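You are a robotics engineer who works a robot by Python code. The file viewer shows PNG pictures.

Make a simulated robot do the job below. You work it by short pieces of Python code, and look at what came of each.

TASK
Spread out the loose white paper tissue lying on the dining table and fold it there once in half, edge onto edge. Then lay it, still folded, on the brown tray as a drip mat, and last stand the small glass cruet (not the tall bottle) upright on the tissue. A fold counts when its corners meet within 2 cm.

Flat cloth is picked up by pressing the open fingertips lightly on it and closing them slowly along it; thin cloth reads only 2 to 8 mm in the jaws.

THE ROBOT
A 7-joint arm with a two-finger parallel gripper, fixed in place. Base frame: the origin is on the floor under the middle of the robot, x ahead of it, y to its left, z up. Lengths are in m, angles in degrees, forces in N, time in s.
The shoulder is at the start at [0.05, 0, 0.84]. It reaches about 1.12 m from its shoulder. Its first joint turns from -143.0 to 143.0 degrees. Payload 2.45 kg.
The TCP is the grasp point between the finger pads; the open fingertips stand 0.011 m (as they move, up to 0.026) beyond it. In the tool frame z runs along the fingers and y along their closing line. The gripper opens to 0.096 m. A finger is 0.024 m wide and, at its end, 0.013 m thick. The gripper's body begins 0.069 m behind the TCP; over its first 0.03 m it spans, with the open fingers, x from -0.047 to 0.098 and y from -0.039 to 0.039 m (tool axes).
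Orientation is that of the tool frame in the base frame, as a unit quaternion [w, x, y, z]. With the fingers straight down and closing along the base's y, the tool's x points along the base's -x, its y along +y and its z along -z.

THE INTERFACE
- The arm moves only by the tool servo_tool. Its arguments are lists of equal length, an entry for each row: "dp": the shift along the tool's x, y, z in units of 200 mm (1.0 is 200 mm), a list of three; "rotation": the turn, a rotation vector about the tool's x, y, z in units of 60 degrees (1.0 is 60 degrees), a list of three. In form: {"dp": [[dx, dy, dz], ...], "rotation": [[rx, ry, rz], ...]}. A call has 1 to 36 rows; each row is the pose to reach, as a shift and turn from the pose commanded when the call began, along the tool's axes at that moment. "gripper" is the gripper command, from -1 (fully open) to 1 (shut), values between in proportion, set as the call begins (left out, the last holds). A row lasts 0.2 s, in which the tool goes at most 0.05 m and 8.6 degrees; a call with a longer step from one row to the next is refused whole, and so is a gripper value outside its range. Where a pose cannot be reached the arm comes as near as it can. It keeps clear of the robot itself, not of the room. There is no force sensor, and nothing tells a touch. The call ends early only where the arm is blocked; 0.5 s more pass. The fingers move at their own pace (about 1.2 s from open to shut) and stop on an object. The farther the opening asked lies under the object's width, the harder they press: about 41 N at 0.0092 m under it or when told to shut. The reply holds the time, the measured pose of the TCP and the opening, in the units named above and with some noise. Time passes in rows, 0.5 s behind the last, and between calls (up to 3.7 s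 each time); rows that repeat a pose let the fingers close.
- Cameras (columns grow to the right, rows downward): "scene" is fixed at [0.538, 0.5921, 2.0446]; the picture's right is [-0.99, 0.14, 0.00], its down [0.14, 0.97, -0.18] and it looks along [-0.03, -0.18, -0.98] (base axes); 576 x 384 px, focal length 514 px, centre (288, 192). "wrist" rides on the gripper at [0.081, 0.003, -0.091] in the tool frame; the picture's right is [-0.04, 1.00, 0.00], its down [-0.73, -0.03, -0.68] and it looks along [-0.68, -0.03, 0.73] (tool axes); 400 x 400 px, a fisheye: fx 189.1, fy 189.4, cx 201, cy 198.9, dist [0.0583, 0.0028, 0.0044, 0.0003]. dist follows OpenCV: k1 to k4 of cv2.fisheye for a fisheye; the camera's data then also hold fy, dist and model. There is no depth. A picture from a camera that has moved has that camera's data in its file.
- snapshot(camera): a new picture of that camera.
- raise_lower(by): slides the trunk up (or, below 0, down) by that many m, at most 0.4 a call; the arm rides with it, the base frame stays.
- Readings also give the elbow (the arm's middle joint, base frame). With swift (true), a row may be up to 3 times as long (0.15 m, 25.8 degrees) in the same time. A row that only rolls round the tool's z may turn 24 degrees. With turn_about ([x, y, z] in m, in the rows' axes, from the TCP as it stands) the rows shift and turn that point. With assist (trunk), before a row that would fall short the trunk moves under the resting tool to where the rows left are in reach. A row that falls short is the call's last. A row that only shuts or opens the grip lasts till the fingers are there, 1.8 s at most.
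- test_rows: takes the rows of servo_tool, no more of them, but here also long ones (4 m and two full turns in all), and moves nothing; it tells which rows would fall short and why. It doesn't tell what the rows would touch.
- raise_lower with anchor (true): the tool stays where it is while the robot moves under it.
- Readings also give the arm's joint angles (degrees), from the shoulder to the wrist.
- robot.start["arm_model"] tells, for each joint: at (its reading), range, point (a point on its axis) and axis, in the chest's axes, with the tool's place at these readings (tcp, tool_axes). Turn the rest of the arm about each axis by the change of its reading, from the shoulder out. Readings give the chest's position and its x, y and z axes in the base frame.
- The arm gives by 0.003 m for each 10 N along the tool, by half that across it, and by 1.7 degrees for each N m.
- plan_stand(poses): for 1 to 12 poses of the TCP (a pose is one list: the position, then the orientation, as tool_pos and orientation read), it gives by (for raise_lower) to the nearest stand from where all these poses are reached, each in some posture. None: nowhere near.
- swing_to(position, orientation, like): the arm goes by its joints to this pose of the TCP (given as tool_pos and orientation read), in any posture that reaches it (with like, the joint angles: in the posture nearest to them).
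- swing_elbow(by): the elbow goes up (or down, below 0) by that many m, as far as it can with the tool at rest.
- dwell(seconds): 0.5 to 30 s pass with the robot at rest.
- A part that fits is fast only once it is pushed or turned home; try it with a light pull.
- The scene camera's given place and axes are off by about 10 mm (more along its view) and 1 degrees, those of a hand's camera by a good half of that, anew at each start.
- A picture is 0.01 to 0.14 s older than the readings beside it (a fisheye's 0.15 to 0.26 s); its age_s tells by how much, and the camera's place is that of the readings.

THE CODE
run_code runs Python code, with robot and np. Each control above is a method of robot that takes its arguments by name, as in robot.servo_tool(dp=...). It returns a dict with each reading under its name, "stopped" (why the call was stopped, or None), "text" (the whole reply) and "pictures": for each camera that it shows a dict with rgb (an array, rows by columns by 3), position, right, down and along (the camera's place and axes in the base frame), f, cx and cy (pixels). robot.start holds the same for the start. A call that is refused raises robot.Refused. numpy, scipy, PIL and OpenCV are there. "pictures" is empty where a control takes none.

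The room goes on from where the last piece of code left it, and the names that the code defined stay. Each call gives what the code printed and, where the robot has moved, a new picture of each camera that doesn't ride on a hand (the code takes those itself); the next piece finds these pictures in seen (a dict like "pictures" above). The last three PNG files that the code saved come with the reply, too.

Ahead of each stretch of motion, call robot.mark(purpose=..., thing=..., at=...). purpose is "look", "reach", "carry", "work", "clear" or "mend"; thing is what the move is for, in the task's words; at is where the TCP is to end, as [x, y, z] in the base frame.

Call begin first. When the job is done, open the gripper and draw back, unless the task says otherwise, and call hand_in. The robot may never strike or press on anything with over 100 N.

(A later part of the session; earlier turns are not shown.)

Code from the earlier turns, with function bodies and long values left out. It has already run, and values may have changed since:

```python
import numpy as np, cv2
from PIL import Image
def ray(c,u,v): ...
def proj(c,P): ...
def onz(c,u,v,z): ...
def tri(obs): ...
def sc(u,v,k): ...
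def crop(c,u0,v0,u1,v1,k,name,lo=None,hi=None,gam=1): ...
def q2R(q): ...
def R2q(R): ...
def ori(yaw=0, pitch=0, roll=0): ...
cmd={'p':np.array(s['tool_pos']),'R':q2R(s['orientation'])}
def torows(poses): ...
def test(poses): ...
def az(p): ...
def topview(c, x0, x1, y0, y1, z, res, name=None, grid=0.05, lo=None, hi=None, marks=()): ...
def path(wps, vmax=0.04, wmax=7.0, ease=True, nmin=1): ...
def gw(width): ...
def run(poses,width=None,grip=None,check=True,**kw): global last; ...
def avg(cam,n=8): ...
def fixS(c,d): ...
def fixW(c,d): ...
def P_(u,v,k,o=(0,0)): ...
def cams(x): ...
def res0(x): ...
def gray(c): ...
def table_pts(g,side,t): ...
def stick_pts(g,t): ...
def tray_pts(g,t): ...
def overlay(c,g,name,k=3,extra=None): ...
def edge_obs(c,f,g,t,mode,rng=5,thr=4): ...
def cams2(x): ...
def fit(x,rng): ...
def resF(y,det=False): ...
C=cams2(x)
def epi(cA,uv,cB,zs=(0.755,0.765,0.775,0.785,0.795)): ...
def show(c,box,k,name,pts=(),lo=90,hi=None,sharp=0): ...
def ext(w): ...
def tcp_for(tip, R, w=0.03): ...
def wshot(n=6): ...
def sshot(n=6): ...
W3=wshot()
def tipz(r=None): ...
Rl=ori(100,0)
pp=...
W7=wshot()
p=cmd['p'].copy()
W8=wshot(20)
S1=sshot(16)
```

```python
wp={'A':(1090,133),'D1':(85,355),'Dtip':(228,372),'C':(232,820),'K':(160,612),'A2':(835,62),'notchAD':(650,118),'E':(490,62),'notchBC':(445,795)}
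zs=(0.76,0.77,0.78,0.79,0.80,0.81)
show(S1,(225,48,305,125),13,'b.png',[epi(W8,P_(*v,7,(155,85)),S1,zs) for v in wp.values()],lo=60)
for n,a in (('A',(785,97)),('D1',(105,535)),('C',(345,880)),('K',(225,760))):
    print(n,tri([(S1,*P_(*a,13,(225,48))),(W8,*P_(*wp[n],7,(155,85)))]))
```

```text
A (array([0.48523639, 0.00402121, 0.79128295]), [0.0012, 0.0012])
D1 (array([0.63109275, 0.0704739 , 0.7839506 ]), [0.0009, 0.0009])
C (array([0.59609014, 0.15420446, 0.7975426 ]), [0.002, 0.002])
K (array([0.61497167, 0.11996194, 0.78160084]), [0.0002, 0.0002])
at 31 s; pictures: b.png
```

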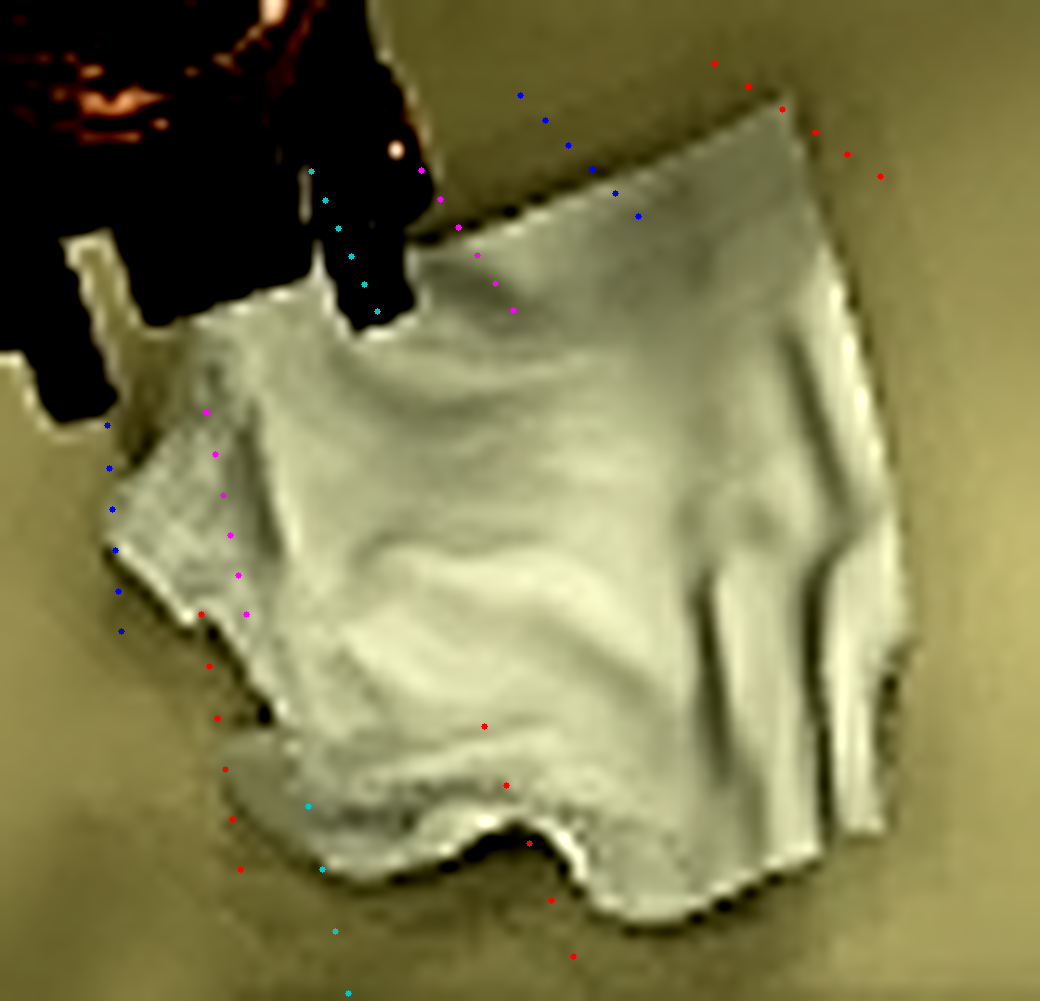

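```python
for n,a,b in (('spot',(765,520),(790,495)),('cr1',(710,565),(708,497)),('cr2',(793,325),(932,352)),('cr3',(820,570),(815,590)),('ridge',(385,545),(395,355)),('cup',(450,410),(530,247)),('cr4',(345,655),(322,470)),('cr5',(255,410),(285,200)),('cr6',(275,555),(285,360))):
    P,e=tri([(S1,*P_(*a,13,(225,48))),(W8,*P_(*b,7,(155,85)))]); print(n,P.round(4),e)
print('start:')
show(W3,(160,105,400,230),5,'a.png',lo=70,sharp=1.2)
show(W7,(165,45,400,270),5,'b.png',lo=50,sharp=1.2)
for n,a,b in (('cr1',(560,690),(655,400)),('cr3',(500,820),(690,455)),('cup',(705,480),(650,215))):
    P,e=tri([(C['S'],*P_(*a,11,(165,210))),(C[2],*P_(*b,6,(110,110)))]); print(n,P.round(4),e)
```

```text
spot [0.5025 0.0839 0.7715] [0.0015, 0.0015]
cr1 [0.5152 0.0896 0.7663] [0.002, 0.002]
cr2 [0.491  0.0478 0.7807] [0.0017, 0.0017]
cr3 [0.4936 0.099  0.7784] [0.0017, 0.0017]
ridge [0.5784 0.073  0.7633] [0.0008, 0.0008]
cup [0.5609 0.0484 0.7682] [0.0004, 0.0004]
cr4 [0.5888 0.0959 0.7661] [0.0001, 0.0001]
cr5 [0.6005 0.0447 0.7741] [0.0013, 0.0013]
cr6 [0.599  0.074  0.7697] [0.0007, 0.0007]
start:
cr1 [0.7392 0.5275 0.7711] [0.003, 0.003]
cr3 [0.7573 0.5532 0.7664] [0.0037, 0.0037]
cup [0.6973 0.4899 0.7695] [0.0024, 0.0024]
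at 31 s; pictures: a.png, b.png
```

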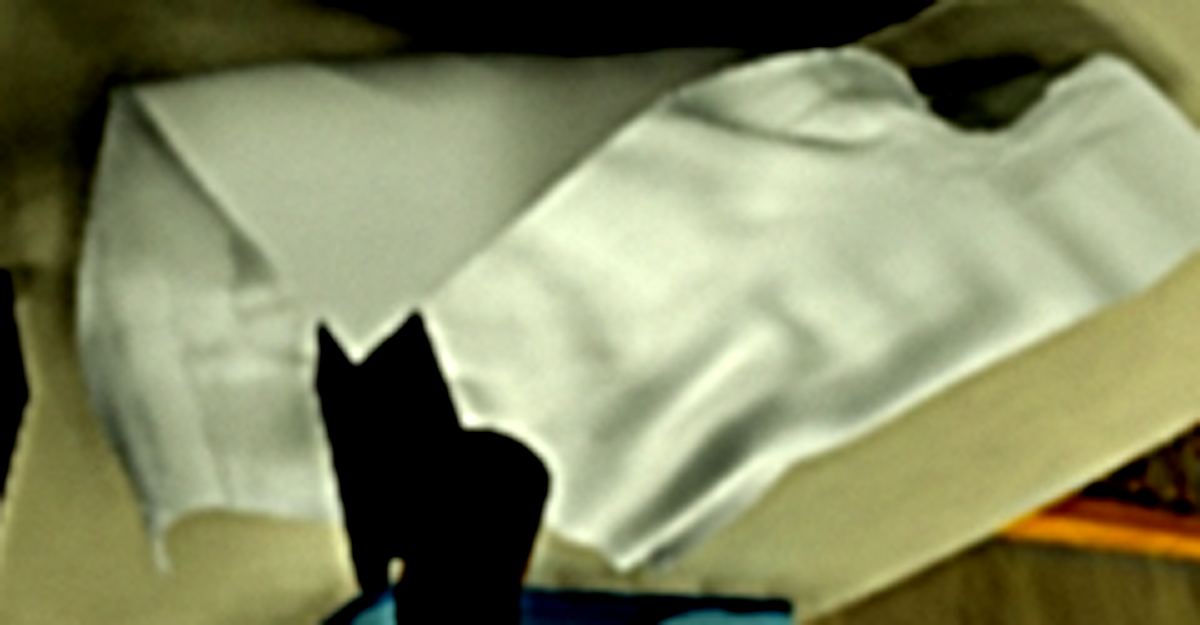

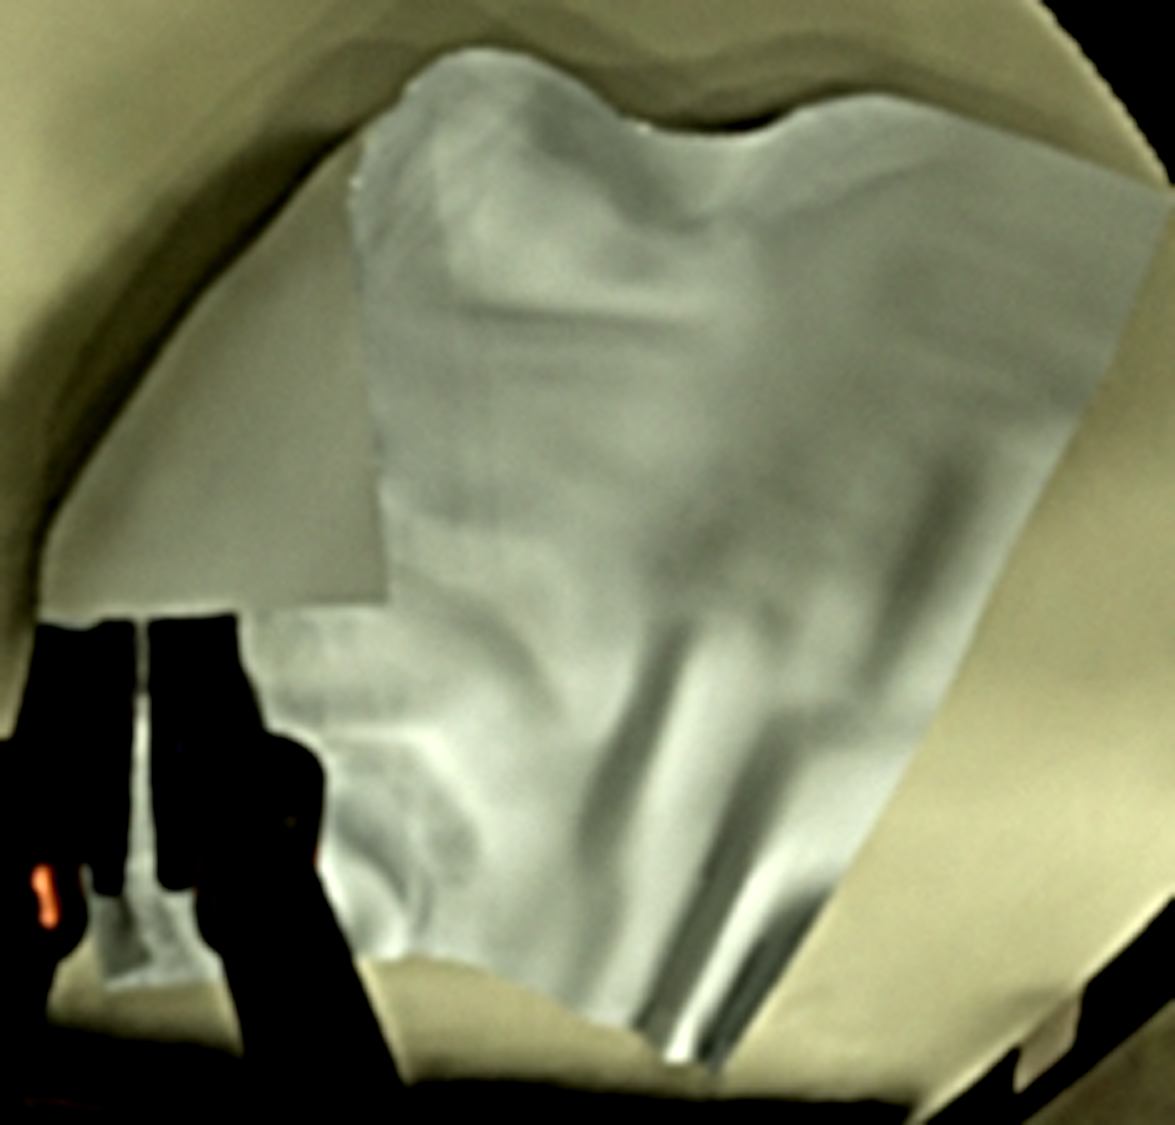

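```python
Rs=ori(52,0); cs=np.array([0.581,0.066])
zc=lambda w,z=0.7595: z+ext(w)
robot.mark(purpose='work',thing='white paper tissue',at=[cs[0],cs[1],zc(0.005)])
pp=path([((cs[0]-0.004,cs[1]+0.004,0.84),ori(62,0)),((cs[0]-0.002,cs[1]+0.002,0.805),Rs),((cs[0],cs[1],zc(0.005)),Rs)],vmax=0.022)
print(test(pp)['text'])
run(pp,width=0.005)
ims=[]; c=wshot(3); ims.append(show(c,(50,40,350,260),2.4,None,lo=0,hi=200)); print(tipz()[:,2])
Image.fromarray(ims[0]).save('a.png')
```

```text
every row is in reach
t 33.6 rows 10 pos [0.5808, 0.0663, 0.7856] err mm [-0.2  0.3  0.5] ang [-0.05 -0.15 -0.2 ] w 0.0045 stopped None j [-19.6, 13.5, 14.0, 22.5, -28.2, 16.4, -32.1]
[0.76 0.76 0.76 0.76]
at 34 s; pictures: scene, a.png
```

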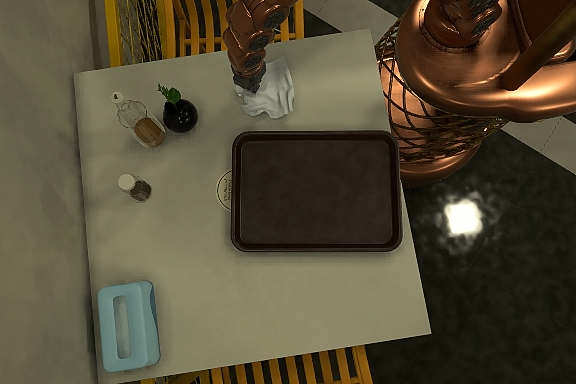

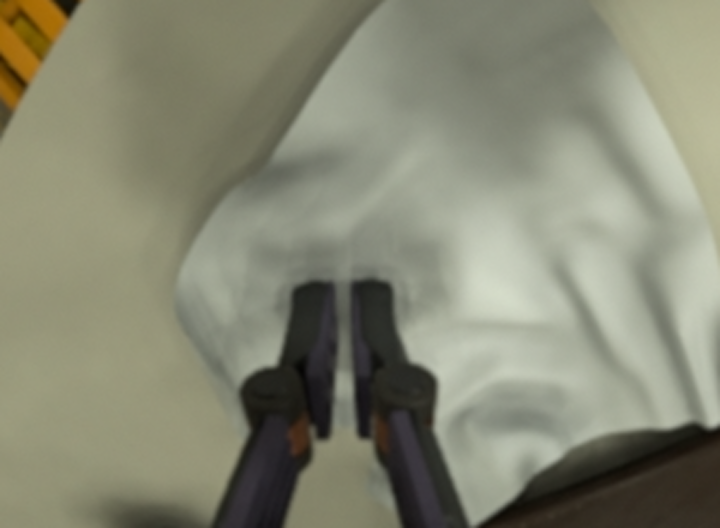

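```python
ims=[]
run([((cs[0],cs[1],zc(0.03)),Rs),((cs[0],cs[1],zc(0.05)),Rs)],width=0.05); c=wshot(3); ims.append(show(c,(20,20,380,260),2.4,None,lo=0,hi=200)); print(tipz()[:,2])
run([((cs[0],cs[1],zc(w_)),Rs) for w_ in (0.066,0.082,0.09)],width=0.09); c=wshot(3); ims.append(show(c,(20,20,380,260),2.4,None,lo=0,hi=200)); print(tipz()[:,2])
Image.fromarray(np.vstack(ims)).save('a.png')
S1=sshot(); topview(S1,0.42,0.70,-0.07,0.21,0.762,0.00028,'b.png',grid=0.02,lo=30,hi=190)
```

```text
t 35.6 rows 2 pos [0.5804, 0.0667, 0.7853] err mm [-0.6  0.7  1.5] ang [-0.   -0.26  0.21] w 0.0506 stopped None j [-19.6, 13.5, 14.1, 22.6, -28.3, 16.3, -32.3]
[0.7612 0.7611 0.761  0.7609]
t 38.6 rows 3 pos [0.5806, 0.0653, 0.7751] err mm [-0.4 -0.7  2. ] ang [0.1  0.05 0.1 ] w 0.088 stopped None j [-19.5, 13.9, 14.1, 22.6, -28.2, 15.9, -32.4]
[0.7605 0.7605 0.7607 0.7607]
at 39 s; pictures: scene, a.png, b.png
```

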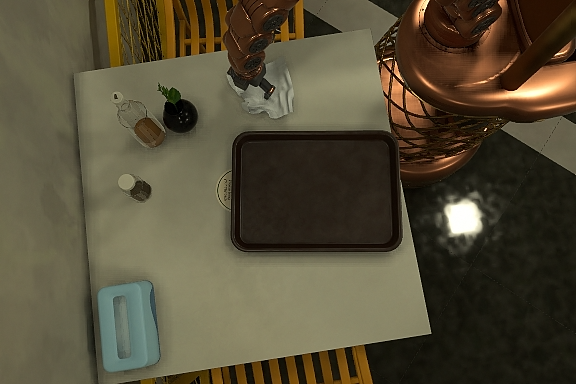

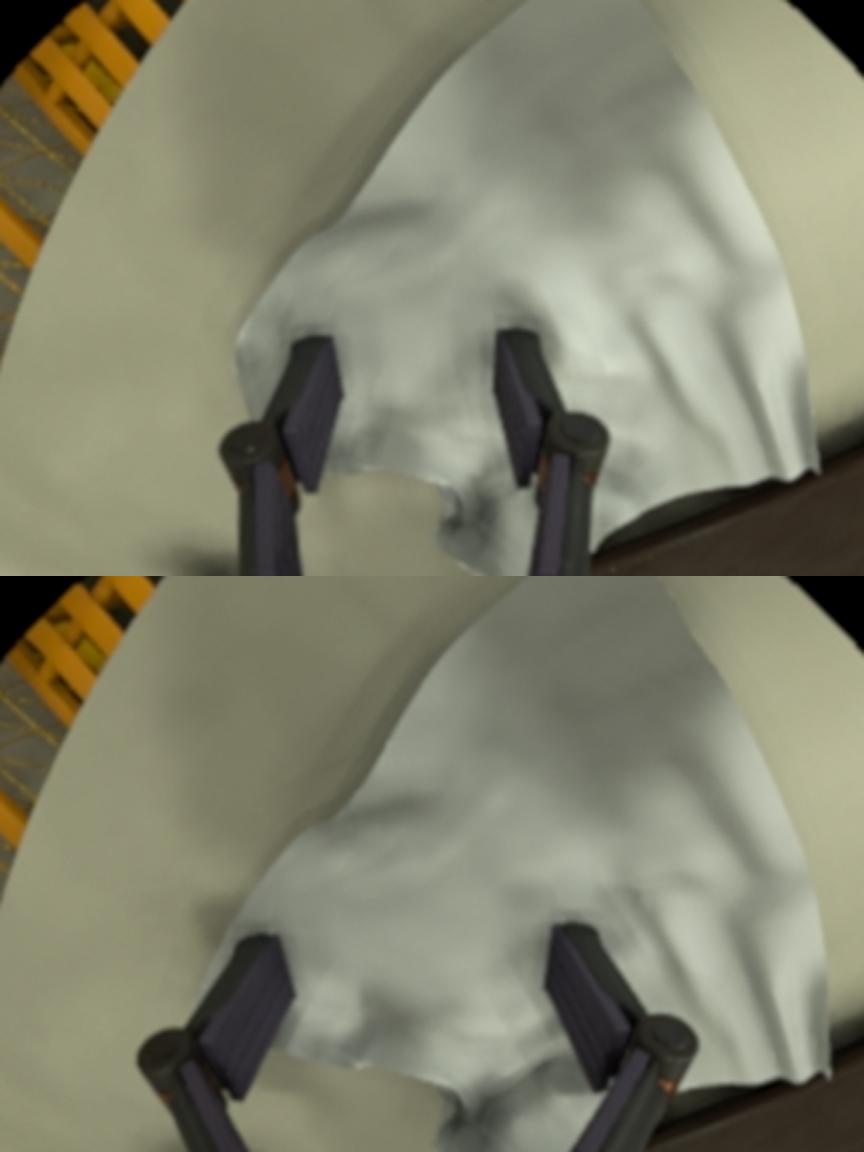

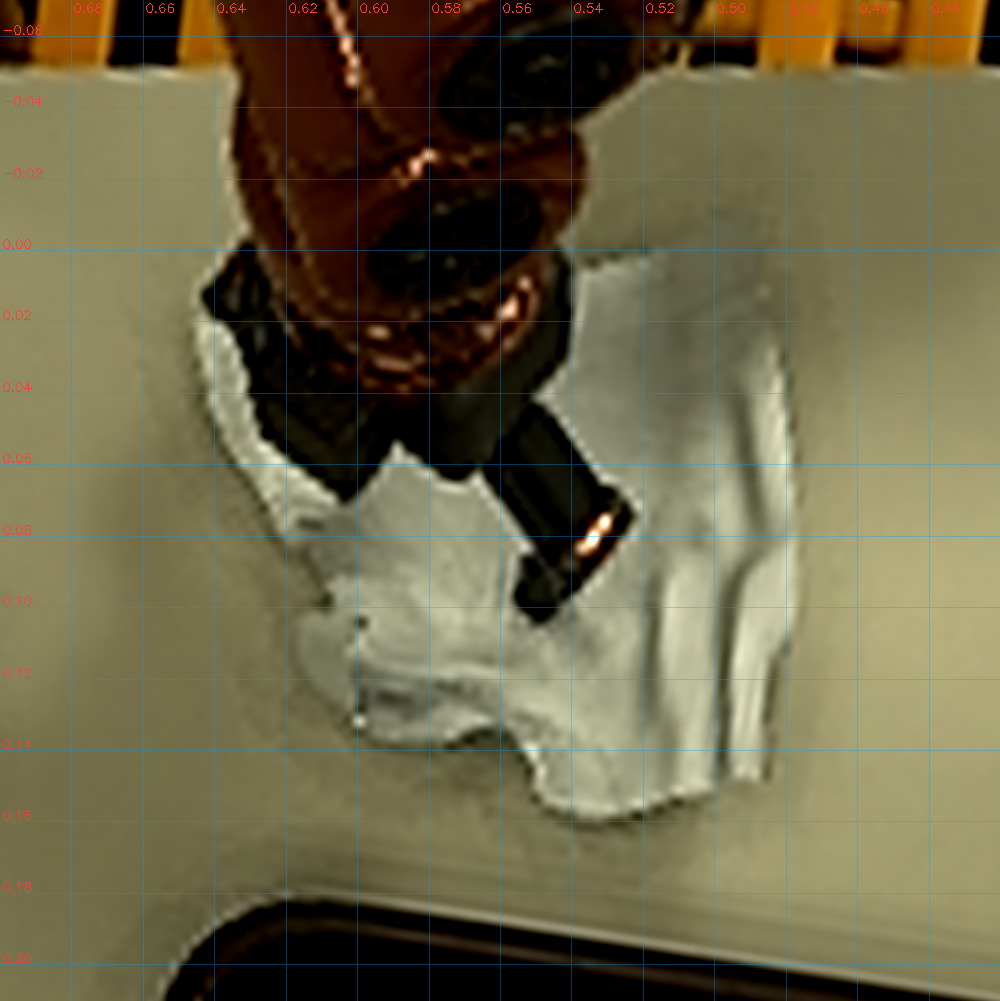

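```python
robot.mark(purpose='work',thing='white paper tissue',at=[0.58,0.11,0.785])
pp=path([((cs[0],cs[1],0.815),Rs),((0.565,0.07,0.87),ori(25,0)),((0.555,0.08,0.885),ori(-5,0))],vmax=0.03)
run(pp)
W9=wshot(12); S1=sshot(12)
show(W9,(80,60,330,260),4.5,'a.png',lo=50,sharp=1.0)
topview(S1,0.42,0.70,-0.07,0.21,0.762,0.00028,'b.png',grid=0.02,lo=30,hi=190)
topview(W9,0.42,0.70,-0.07,0.21,0.762,0.00028,'c.png',grid=0.02,lo=30,hi=190)
```

```text
t 41.6 rows 12 pos [0.555, 0.0791, 0.883] err mm [-0.  -0.9 -2. ] ang [-0.01 -0.34 -0.04] w 0.0901 stopped None j [-13.8, 10.0, 5.3, 23.1, -11.0, 19.2, 19.4]
at 42 s; pictures: scene, a.png, b.png, c.png
```

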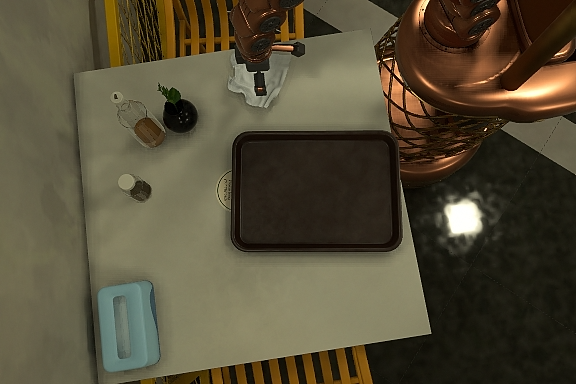

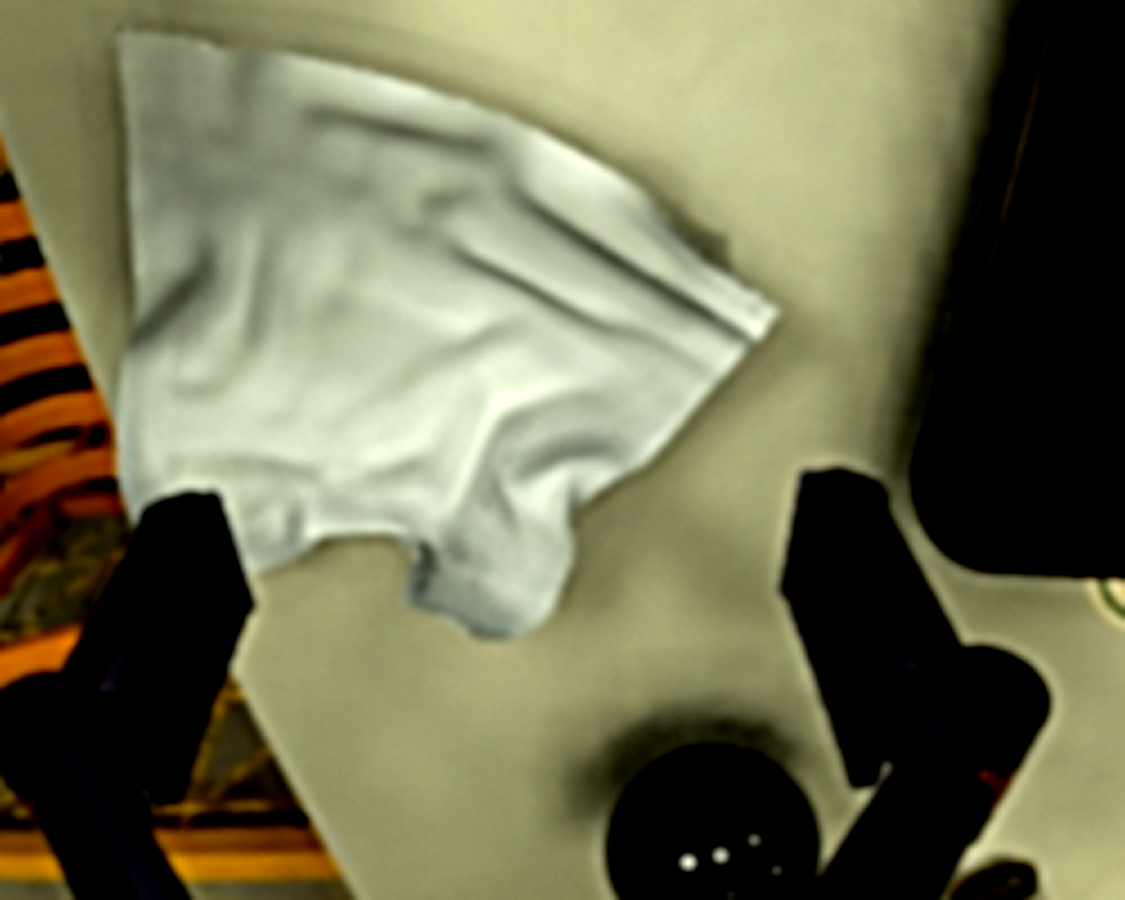

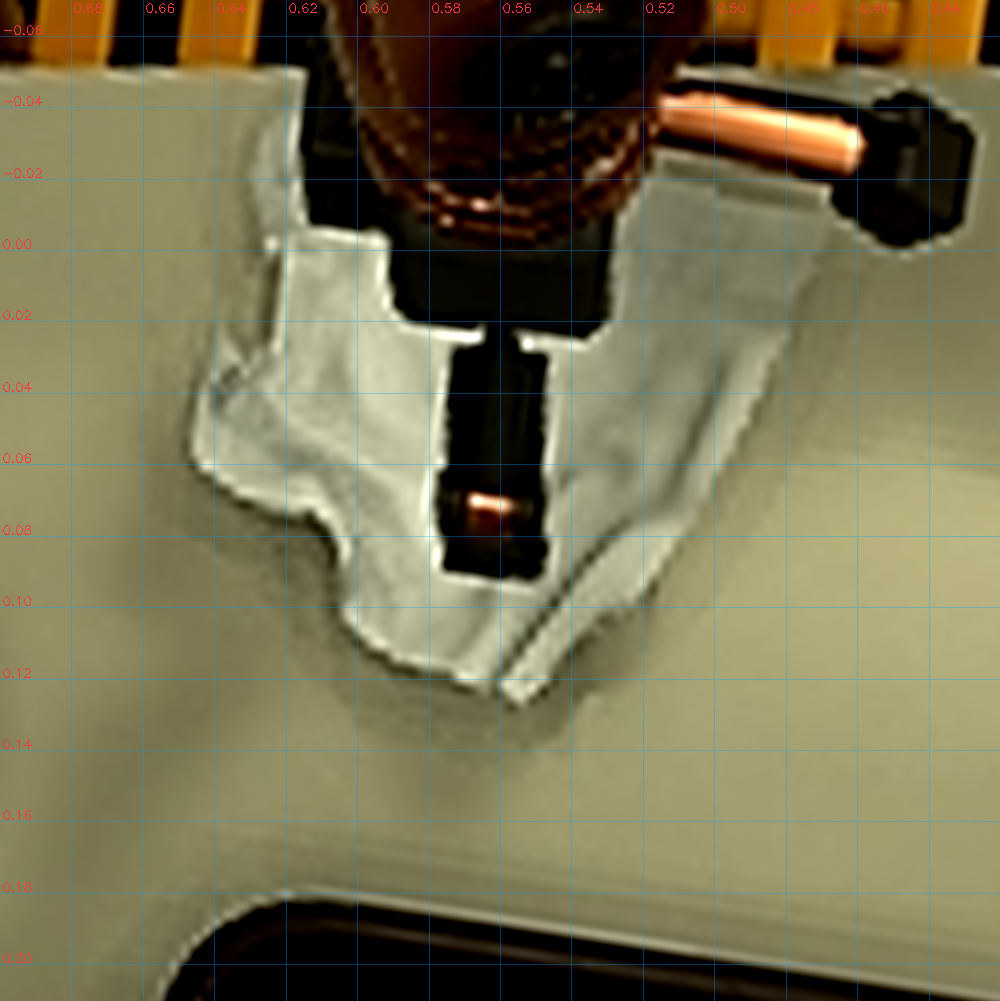

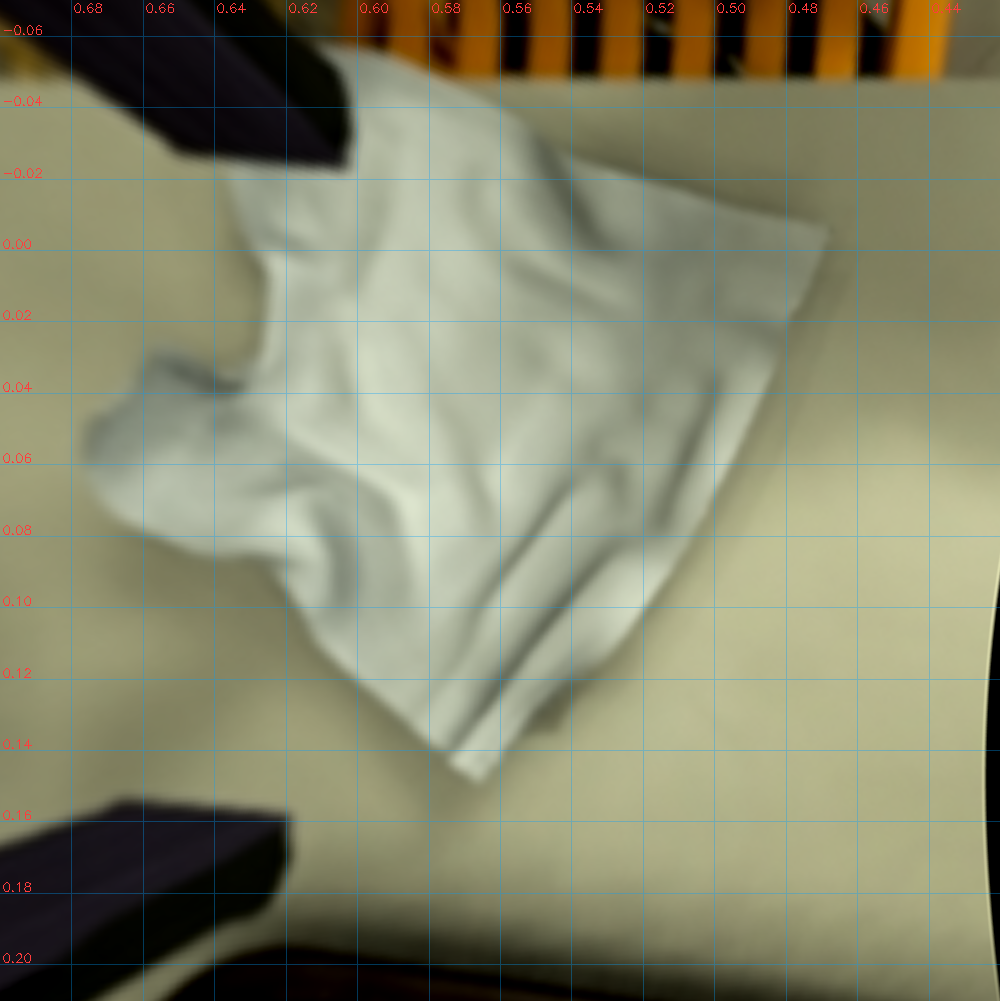

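```python
show(W9,(70,130,230,260),7,'a.png',lo=10,sharp=1.0)
show(S1,(220,35,305,118),12,'b.png',lo=10)
```

```text
at 42 s; pictures: a.png, b.png
```

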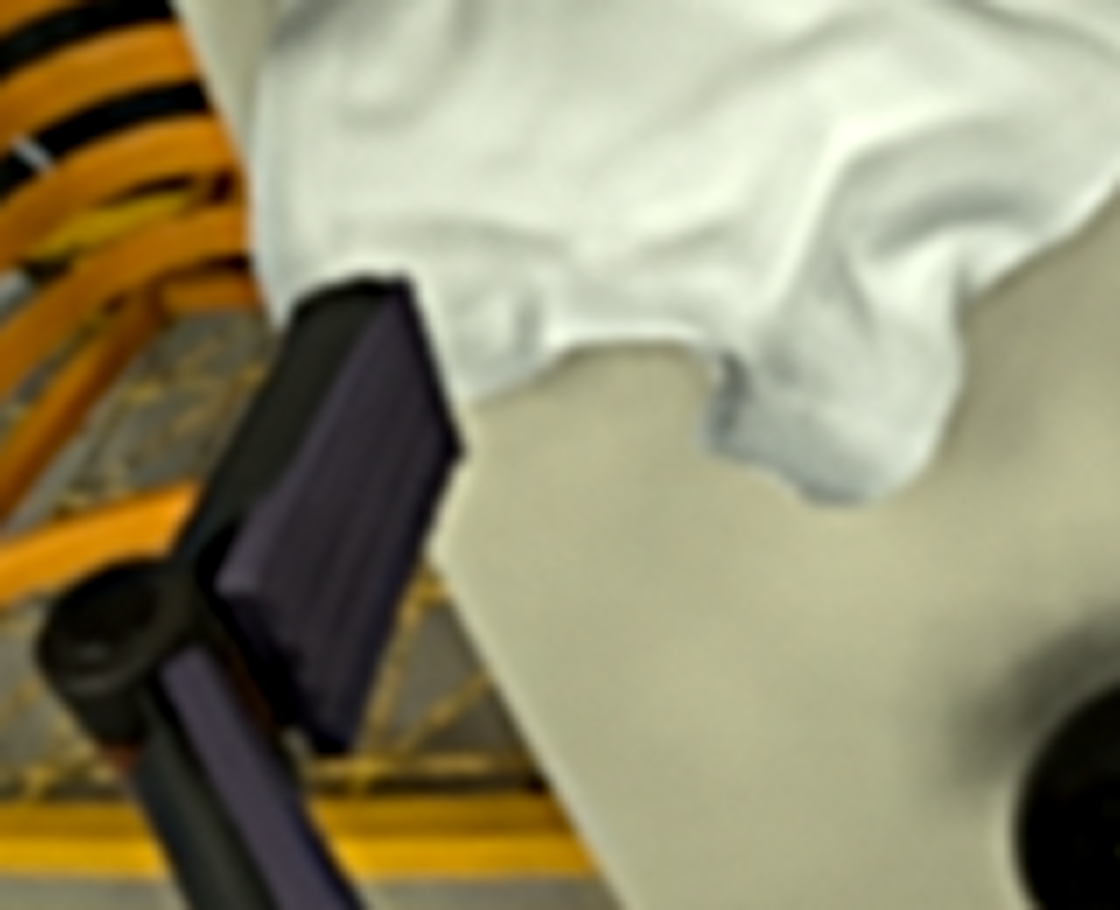

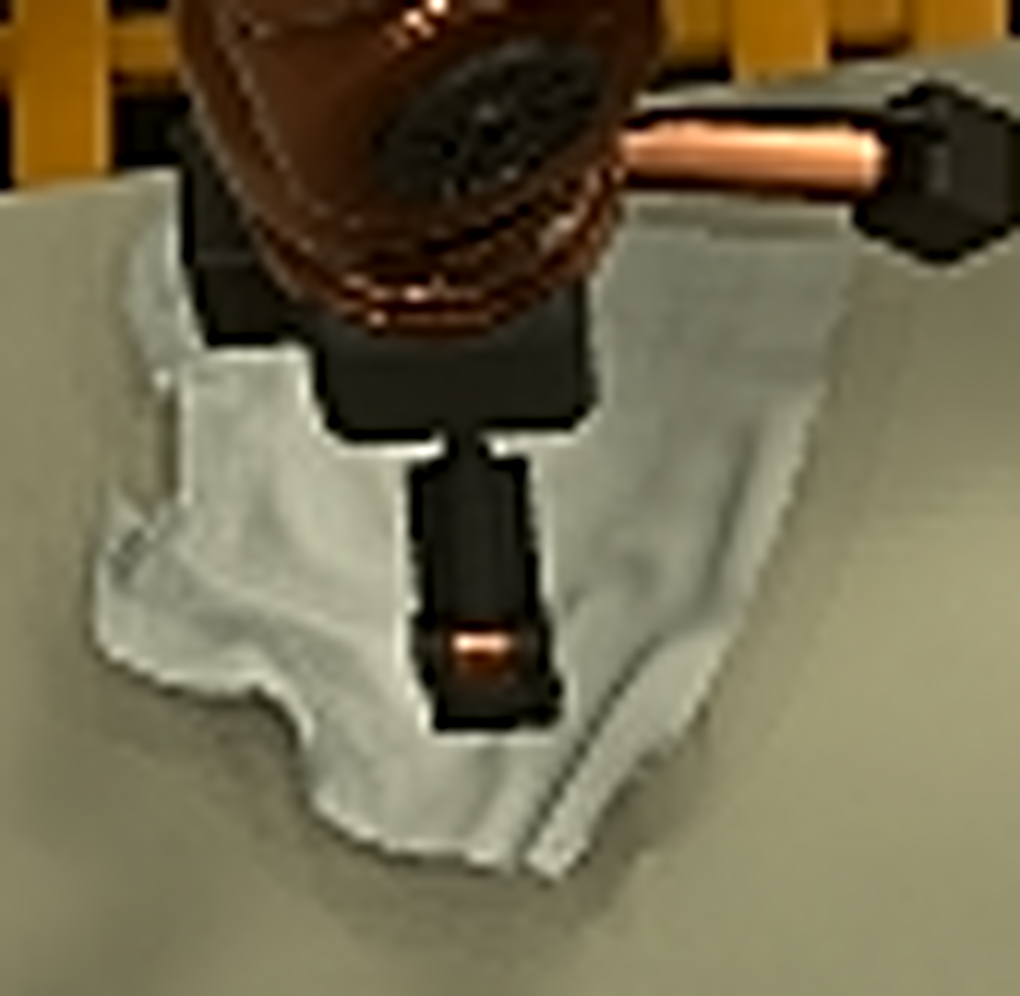

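```python
wp={'A':(120,33),'B':(779,311),'C':(525,635),'K':(410,598),'notch':(380,535),'notch2':(420,545),'D1':(255,572),'nBC':(578,500),'bc':(640,468),'valley':(450,500)}
zs=(0.76,0.77,0.78,0.79,0.80,0.81)
show(S1,(220,35,305,118),12,'b.png',[epi(W9,P_(*v,4.5,(80,60)),S1,zs) for v in wp.values()],lo=40)
for n,a in (('A',(862,240)),('B',(553,880)),('C',(100,645)),('K',(112,492))):
    print(n,tri([(S1,*P_(*a,12,(220,35))),(W9,*P_(*wp[n],4.5,(80,60)))]))
for n in wp: print(n,[onz(W9,*P_(*wp[n],4.5,(80,60)),z)[:2].round(3).tolist() for z in (0.76,0.78,0.80)])
```

```text
A (array([0.47245133, 0.04549563, 0.87488528]), [0.0012, 0.0012])
B (array([0.55371325, 0.1402472 , 0.79449348]), [0.0014, 0.0014])
C (array([0.64349129, 0.07106303, 0.79609902]), [0.0014, 0.0014])
K (array([0.63659824, 0.03437615, 0.78413056]), [0.0013, 0.0013])
A [[0.468, -0.007], [0.469, 0.003], [0.47, 0.012]]
B [[0.567, 0.15], [0.559, 0.145], [0.55, 0.14]]
C [[0.678, 0.065], [0.659, 0.068], [0.641, 0.07]]
K [[0.656, 0.028], [0.639, 0.034], [0.623, 0.041]]
notch [[0.629, 0.025], [0.615, 0.031], [0.601, 0.037]]
notch2 [[0.634, 0.037], [0.62, 0.042], [0.605, 0.047]]
D1 [[0.637, -0.022], [0.623, -0.011], [0.608, -0.001]]
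nBC [[0.623, 0.089], [0.61, 0.089], [0.596, 0.09]]
bc [[0.614, 0.108], [0.601, 0.107], [0.589, 0.106]]
valley [[0.618, 0.05], [0.605, 0.054], [0.592, 0.058]]
at 42 s; pictures: b.png
```

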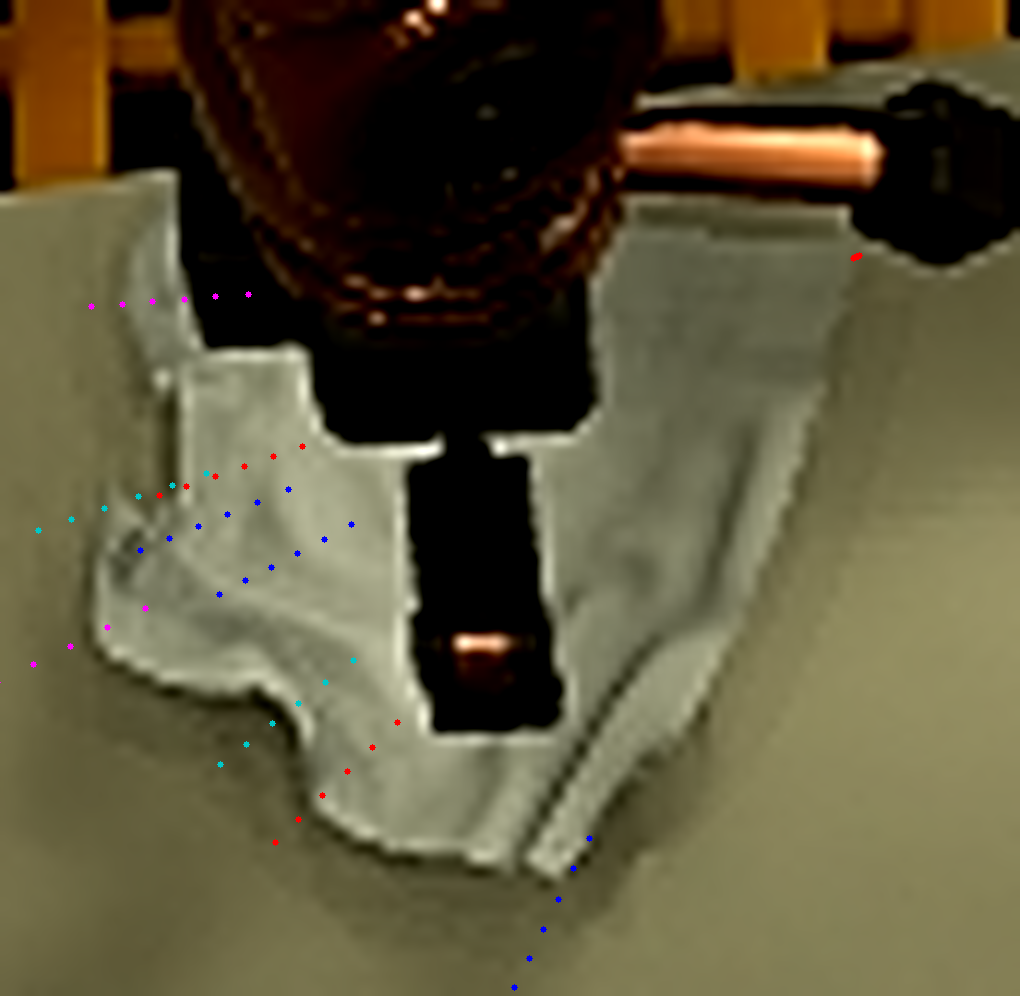

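```python
def tilt(yaw,t):
    # closing line along heading yaw+90; t>0: fingertips point toward +y_tool side
    return ori(yaw,0,t)
def ps(poses):
    return robot.plan_stand(poses=[list(map(float,p))+R2q(R) for p,R in poses]).get('by')
print(tilt(0,40).apply([0,0,1]).round(2),tilt(90,40).apply([0,0,1]).round(2))
for xc in (0.50,0.56):
    for t in (30,45,60):
        print(xc,t,'lat: tray side',ps([((xc,0.15,0.80),tilt(0,-t))]),'edge side',ps([((xc,0.0,0.79),tilt(0,t))]),
          '| radial near, out',ps([((xc-0.08,0.07,0.80),tilt(90,-t))]),'far, in',ps([((xc+0.08,0.07,0.79),tilt(90,t))]))
```

```text
[ 0.    0.64 -0.77] [-0.64  0.   -0.77]
0.5 30 lat: tray side 0.0 edge side 0.0 | radial near, out -0.2 far, in 0.0
0.5 45 lat: tray side 0.0 edge side 0.0 | radial near, out -0.3 far, in None
0.5 60 lat: tray side 0.0 edge side 0.0 | radial near, out -0.5 far, in None
0.56 30 lat: tray side 0.0 edge side 0.0 | radial near, out -0.1 far, in 0.1
0.56 45 lat: tray side 0.0 edge side 0.0 | radial near, out -0.3 far, in None
0.56 60 lat: tray side 0.0 edge side 0.0 | radial near, out -0.5 far, in None
at 42 s; pictures: scene
```

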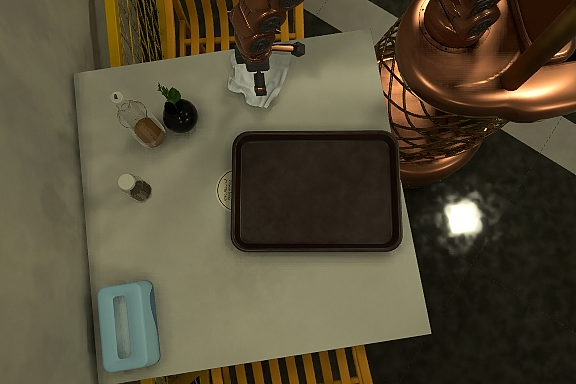

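```python
Rs=ori(100,0); cs=np.array([0.603,0.053])
robot.mark(purpose='work',thing='white paper tissue',at=[cs[0],cs[1],zc(0.005)])
pp=path([((0.585,0.058,0.865),ori(70,0)),((cs[0]-0.006,cs[1],0.825),Rs),((cs[0],cs[1],zc(0.005)),Rs)],vmax=0.022,wmax=8)
print(test(pp)['text'])
run(pp,width=0.005)
ims=[]; c=wshot(3); ims.append(show(c,(20,20,380,260),2.0,None,lo=0,hi=200)); print(tipz()[:,2])
run([((cs[0],cs[1],zc(w_)),Rs) for w_ in (0.025,0.045,0.06,0.074,0.086,0.09)],width=0.09); c=wshot(6); ims.append(show(c,(20,20,380,260),2.0,None,lo=0,hi=200)); print(tipz()[:,2])
Image.fromarray(np.vstack(ims)).save('a.png')
S1=sshot(); topview(S1,0.42,0.72,-0.09,0.21,0.762,0.0003,'b.png',grid=0.02,lo=30,hi=190)
topview(c,0.42,0.72,-0.09,0.21,0.762,0.0003,'c.png',grid=0.02,lo=30,hi=190)
```

```text
every row is in reach
t 46.5 rows 19 pos [0.6012, 0.0543, 0.7863] err mm [-1.8  1.3  1.2] ang [-0.   -0.   -0.02] w 0.0041 stopped None j [-24.5, 14.1, 19.0, 20.3, -33.8, 18.3, -82.2]
[0.7607 0.7607 0.7607 0.7607]
t 49.4 rows 6 pos [0.6039, 0.0535, 0.7737] err mm [0.9 0.5 0.6] ang [ 0.01 -0.16  0.14] w 0.0904 stopped None j [-24.2, 14.5, 19.0, 20.4, -33.9, 17.7, -82.3]
[0.7604 0.7604 0.7601 0.7601]
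at 50 s; pictures: scene, a.png, b.png, c.png
```

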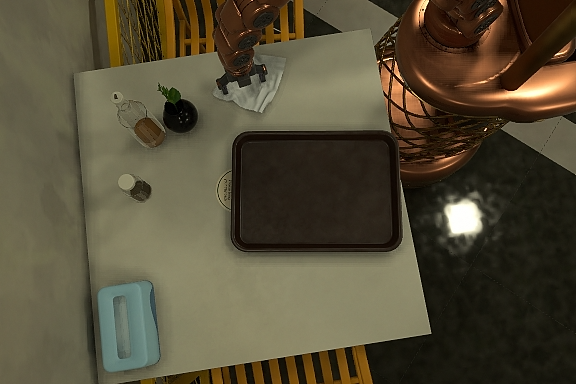

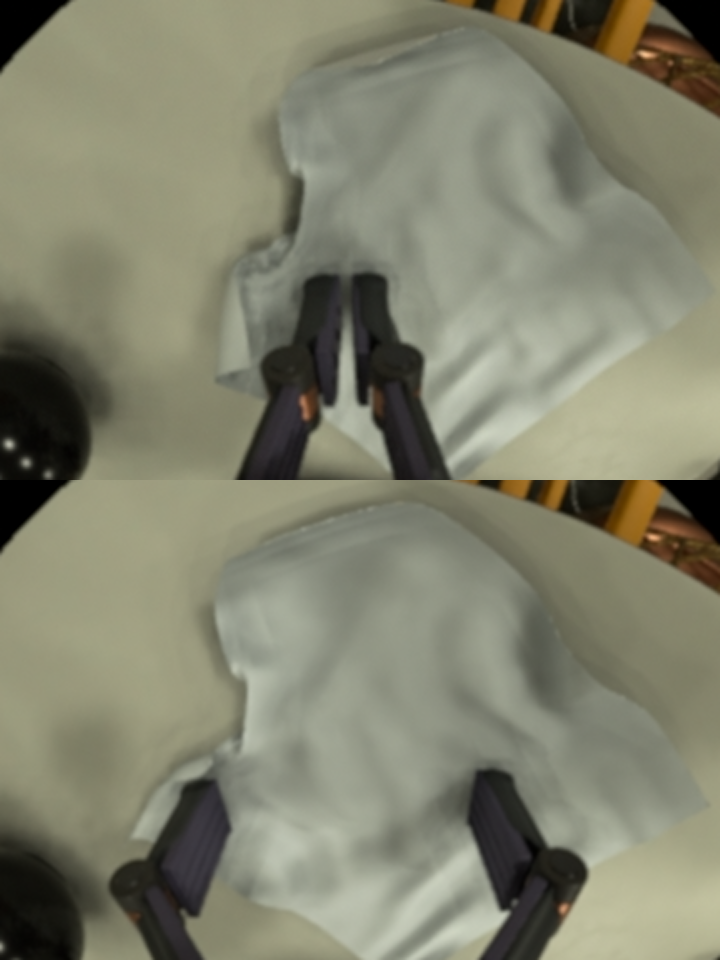

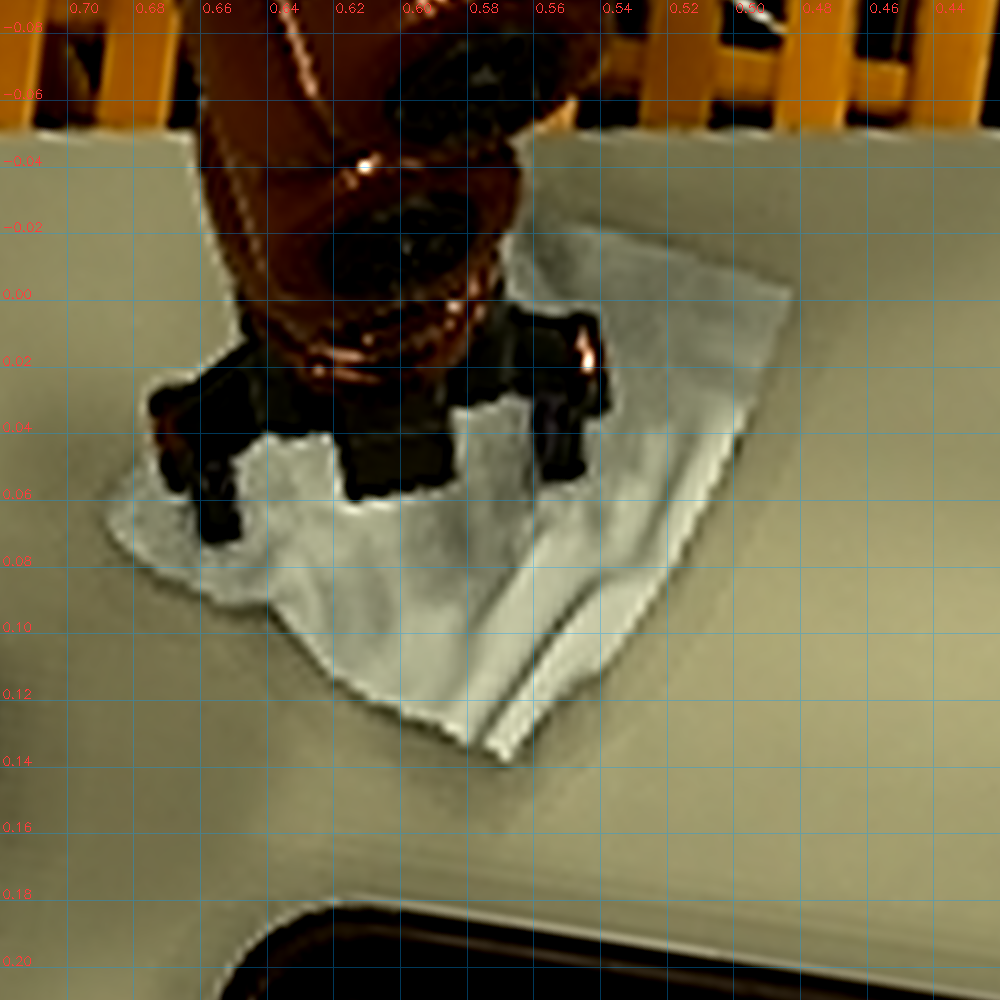

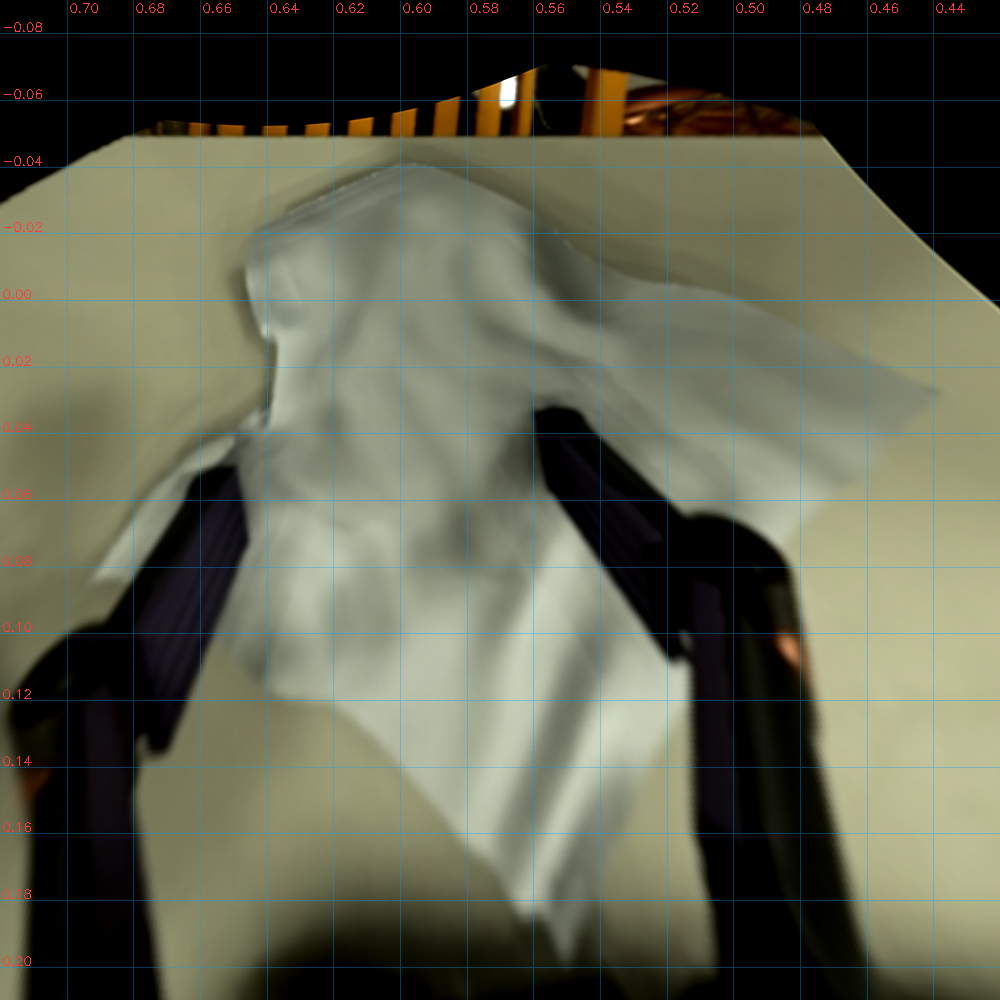

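```python
robot.mark(purpose='work',thing='white paper tissue',at=[0.538,0.062,zc(0.09)])
pp=path([((0.538,0.062,zc(0.09)),ori(45,0))],vmax=0.012,wmax=7)
print(len(pp),test(pp)['text'])
run(pp); print(tipz()[:,2])
c=wshot(6); show(c,(0,0,400,280),2.5,'a.png',lo=0,hi=200)
S1=sshot(); topview(S1,0.38,0.68,-0.07,0.23,0.762,0.0003,'b.png',grid=0.02,lo=30,hi=190)
```

```text
10 every row is in reach
t 52.1 rows 10 pos [0.5377, 0.0627, 0.7752] err mm [-0.3  0.7  2.1] ang [-0.02 -0.26  0.28] w 0.091 stopped None j [-14.3, 12.3, 10.2, 26.1, -25.7, 13.2, -23.1]
[0.7622 0.7621 0.7619 0.7618]
at 53 s; pictures: scene, a.png, b.png
```

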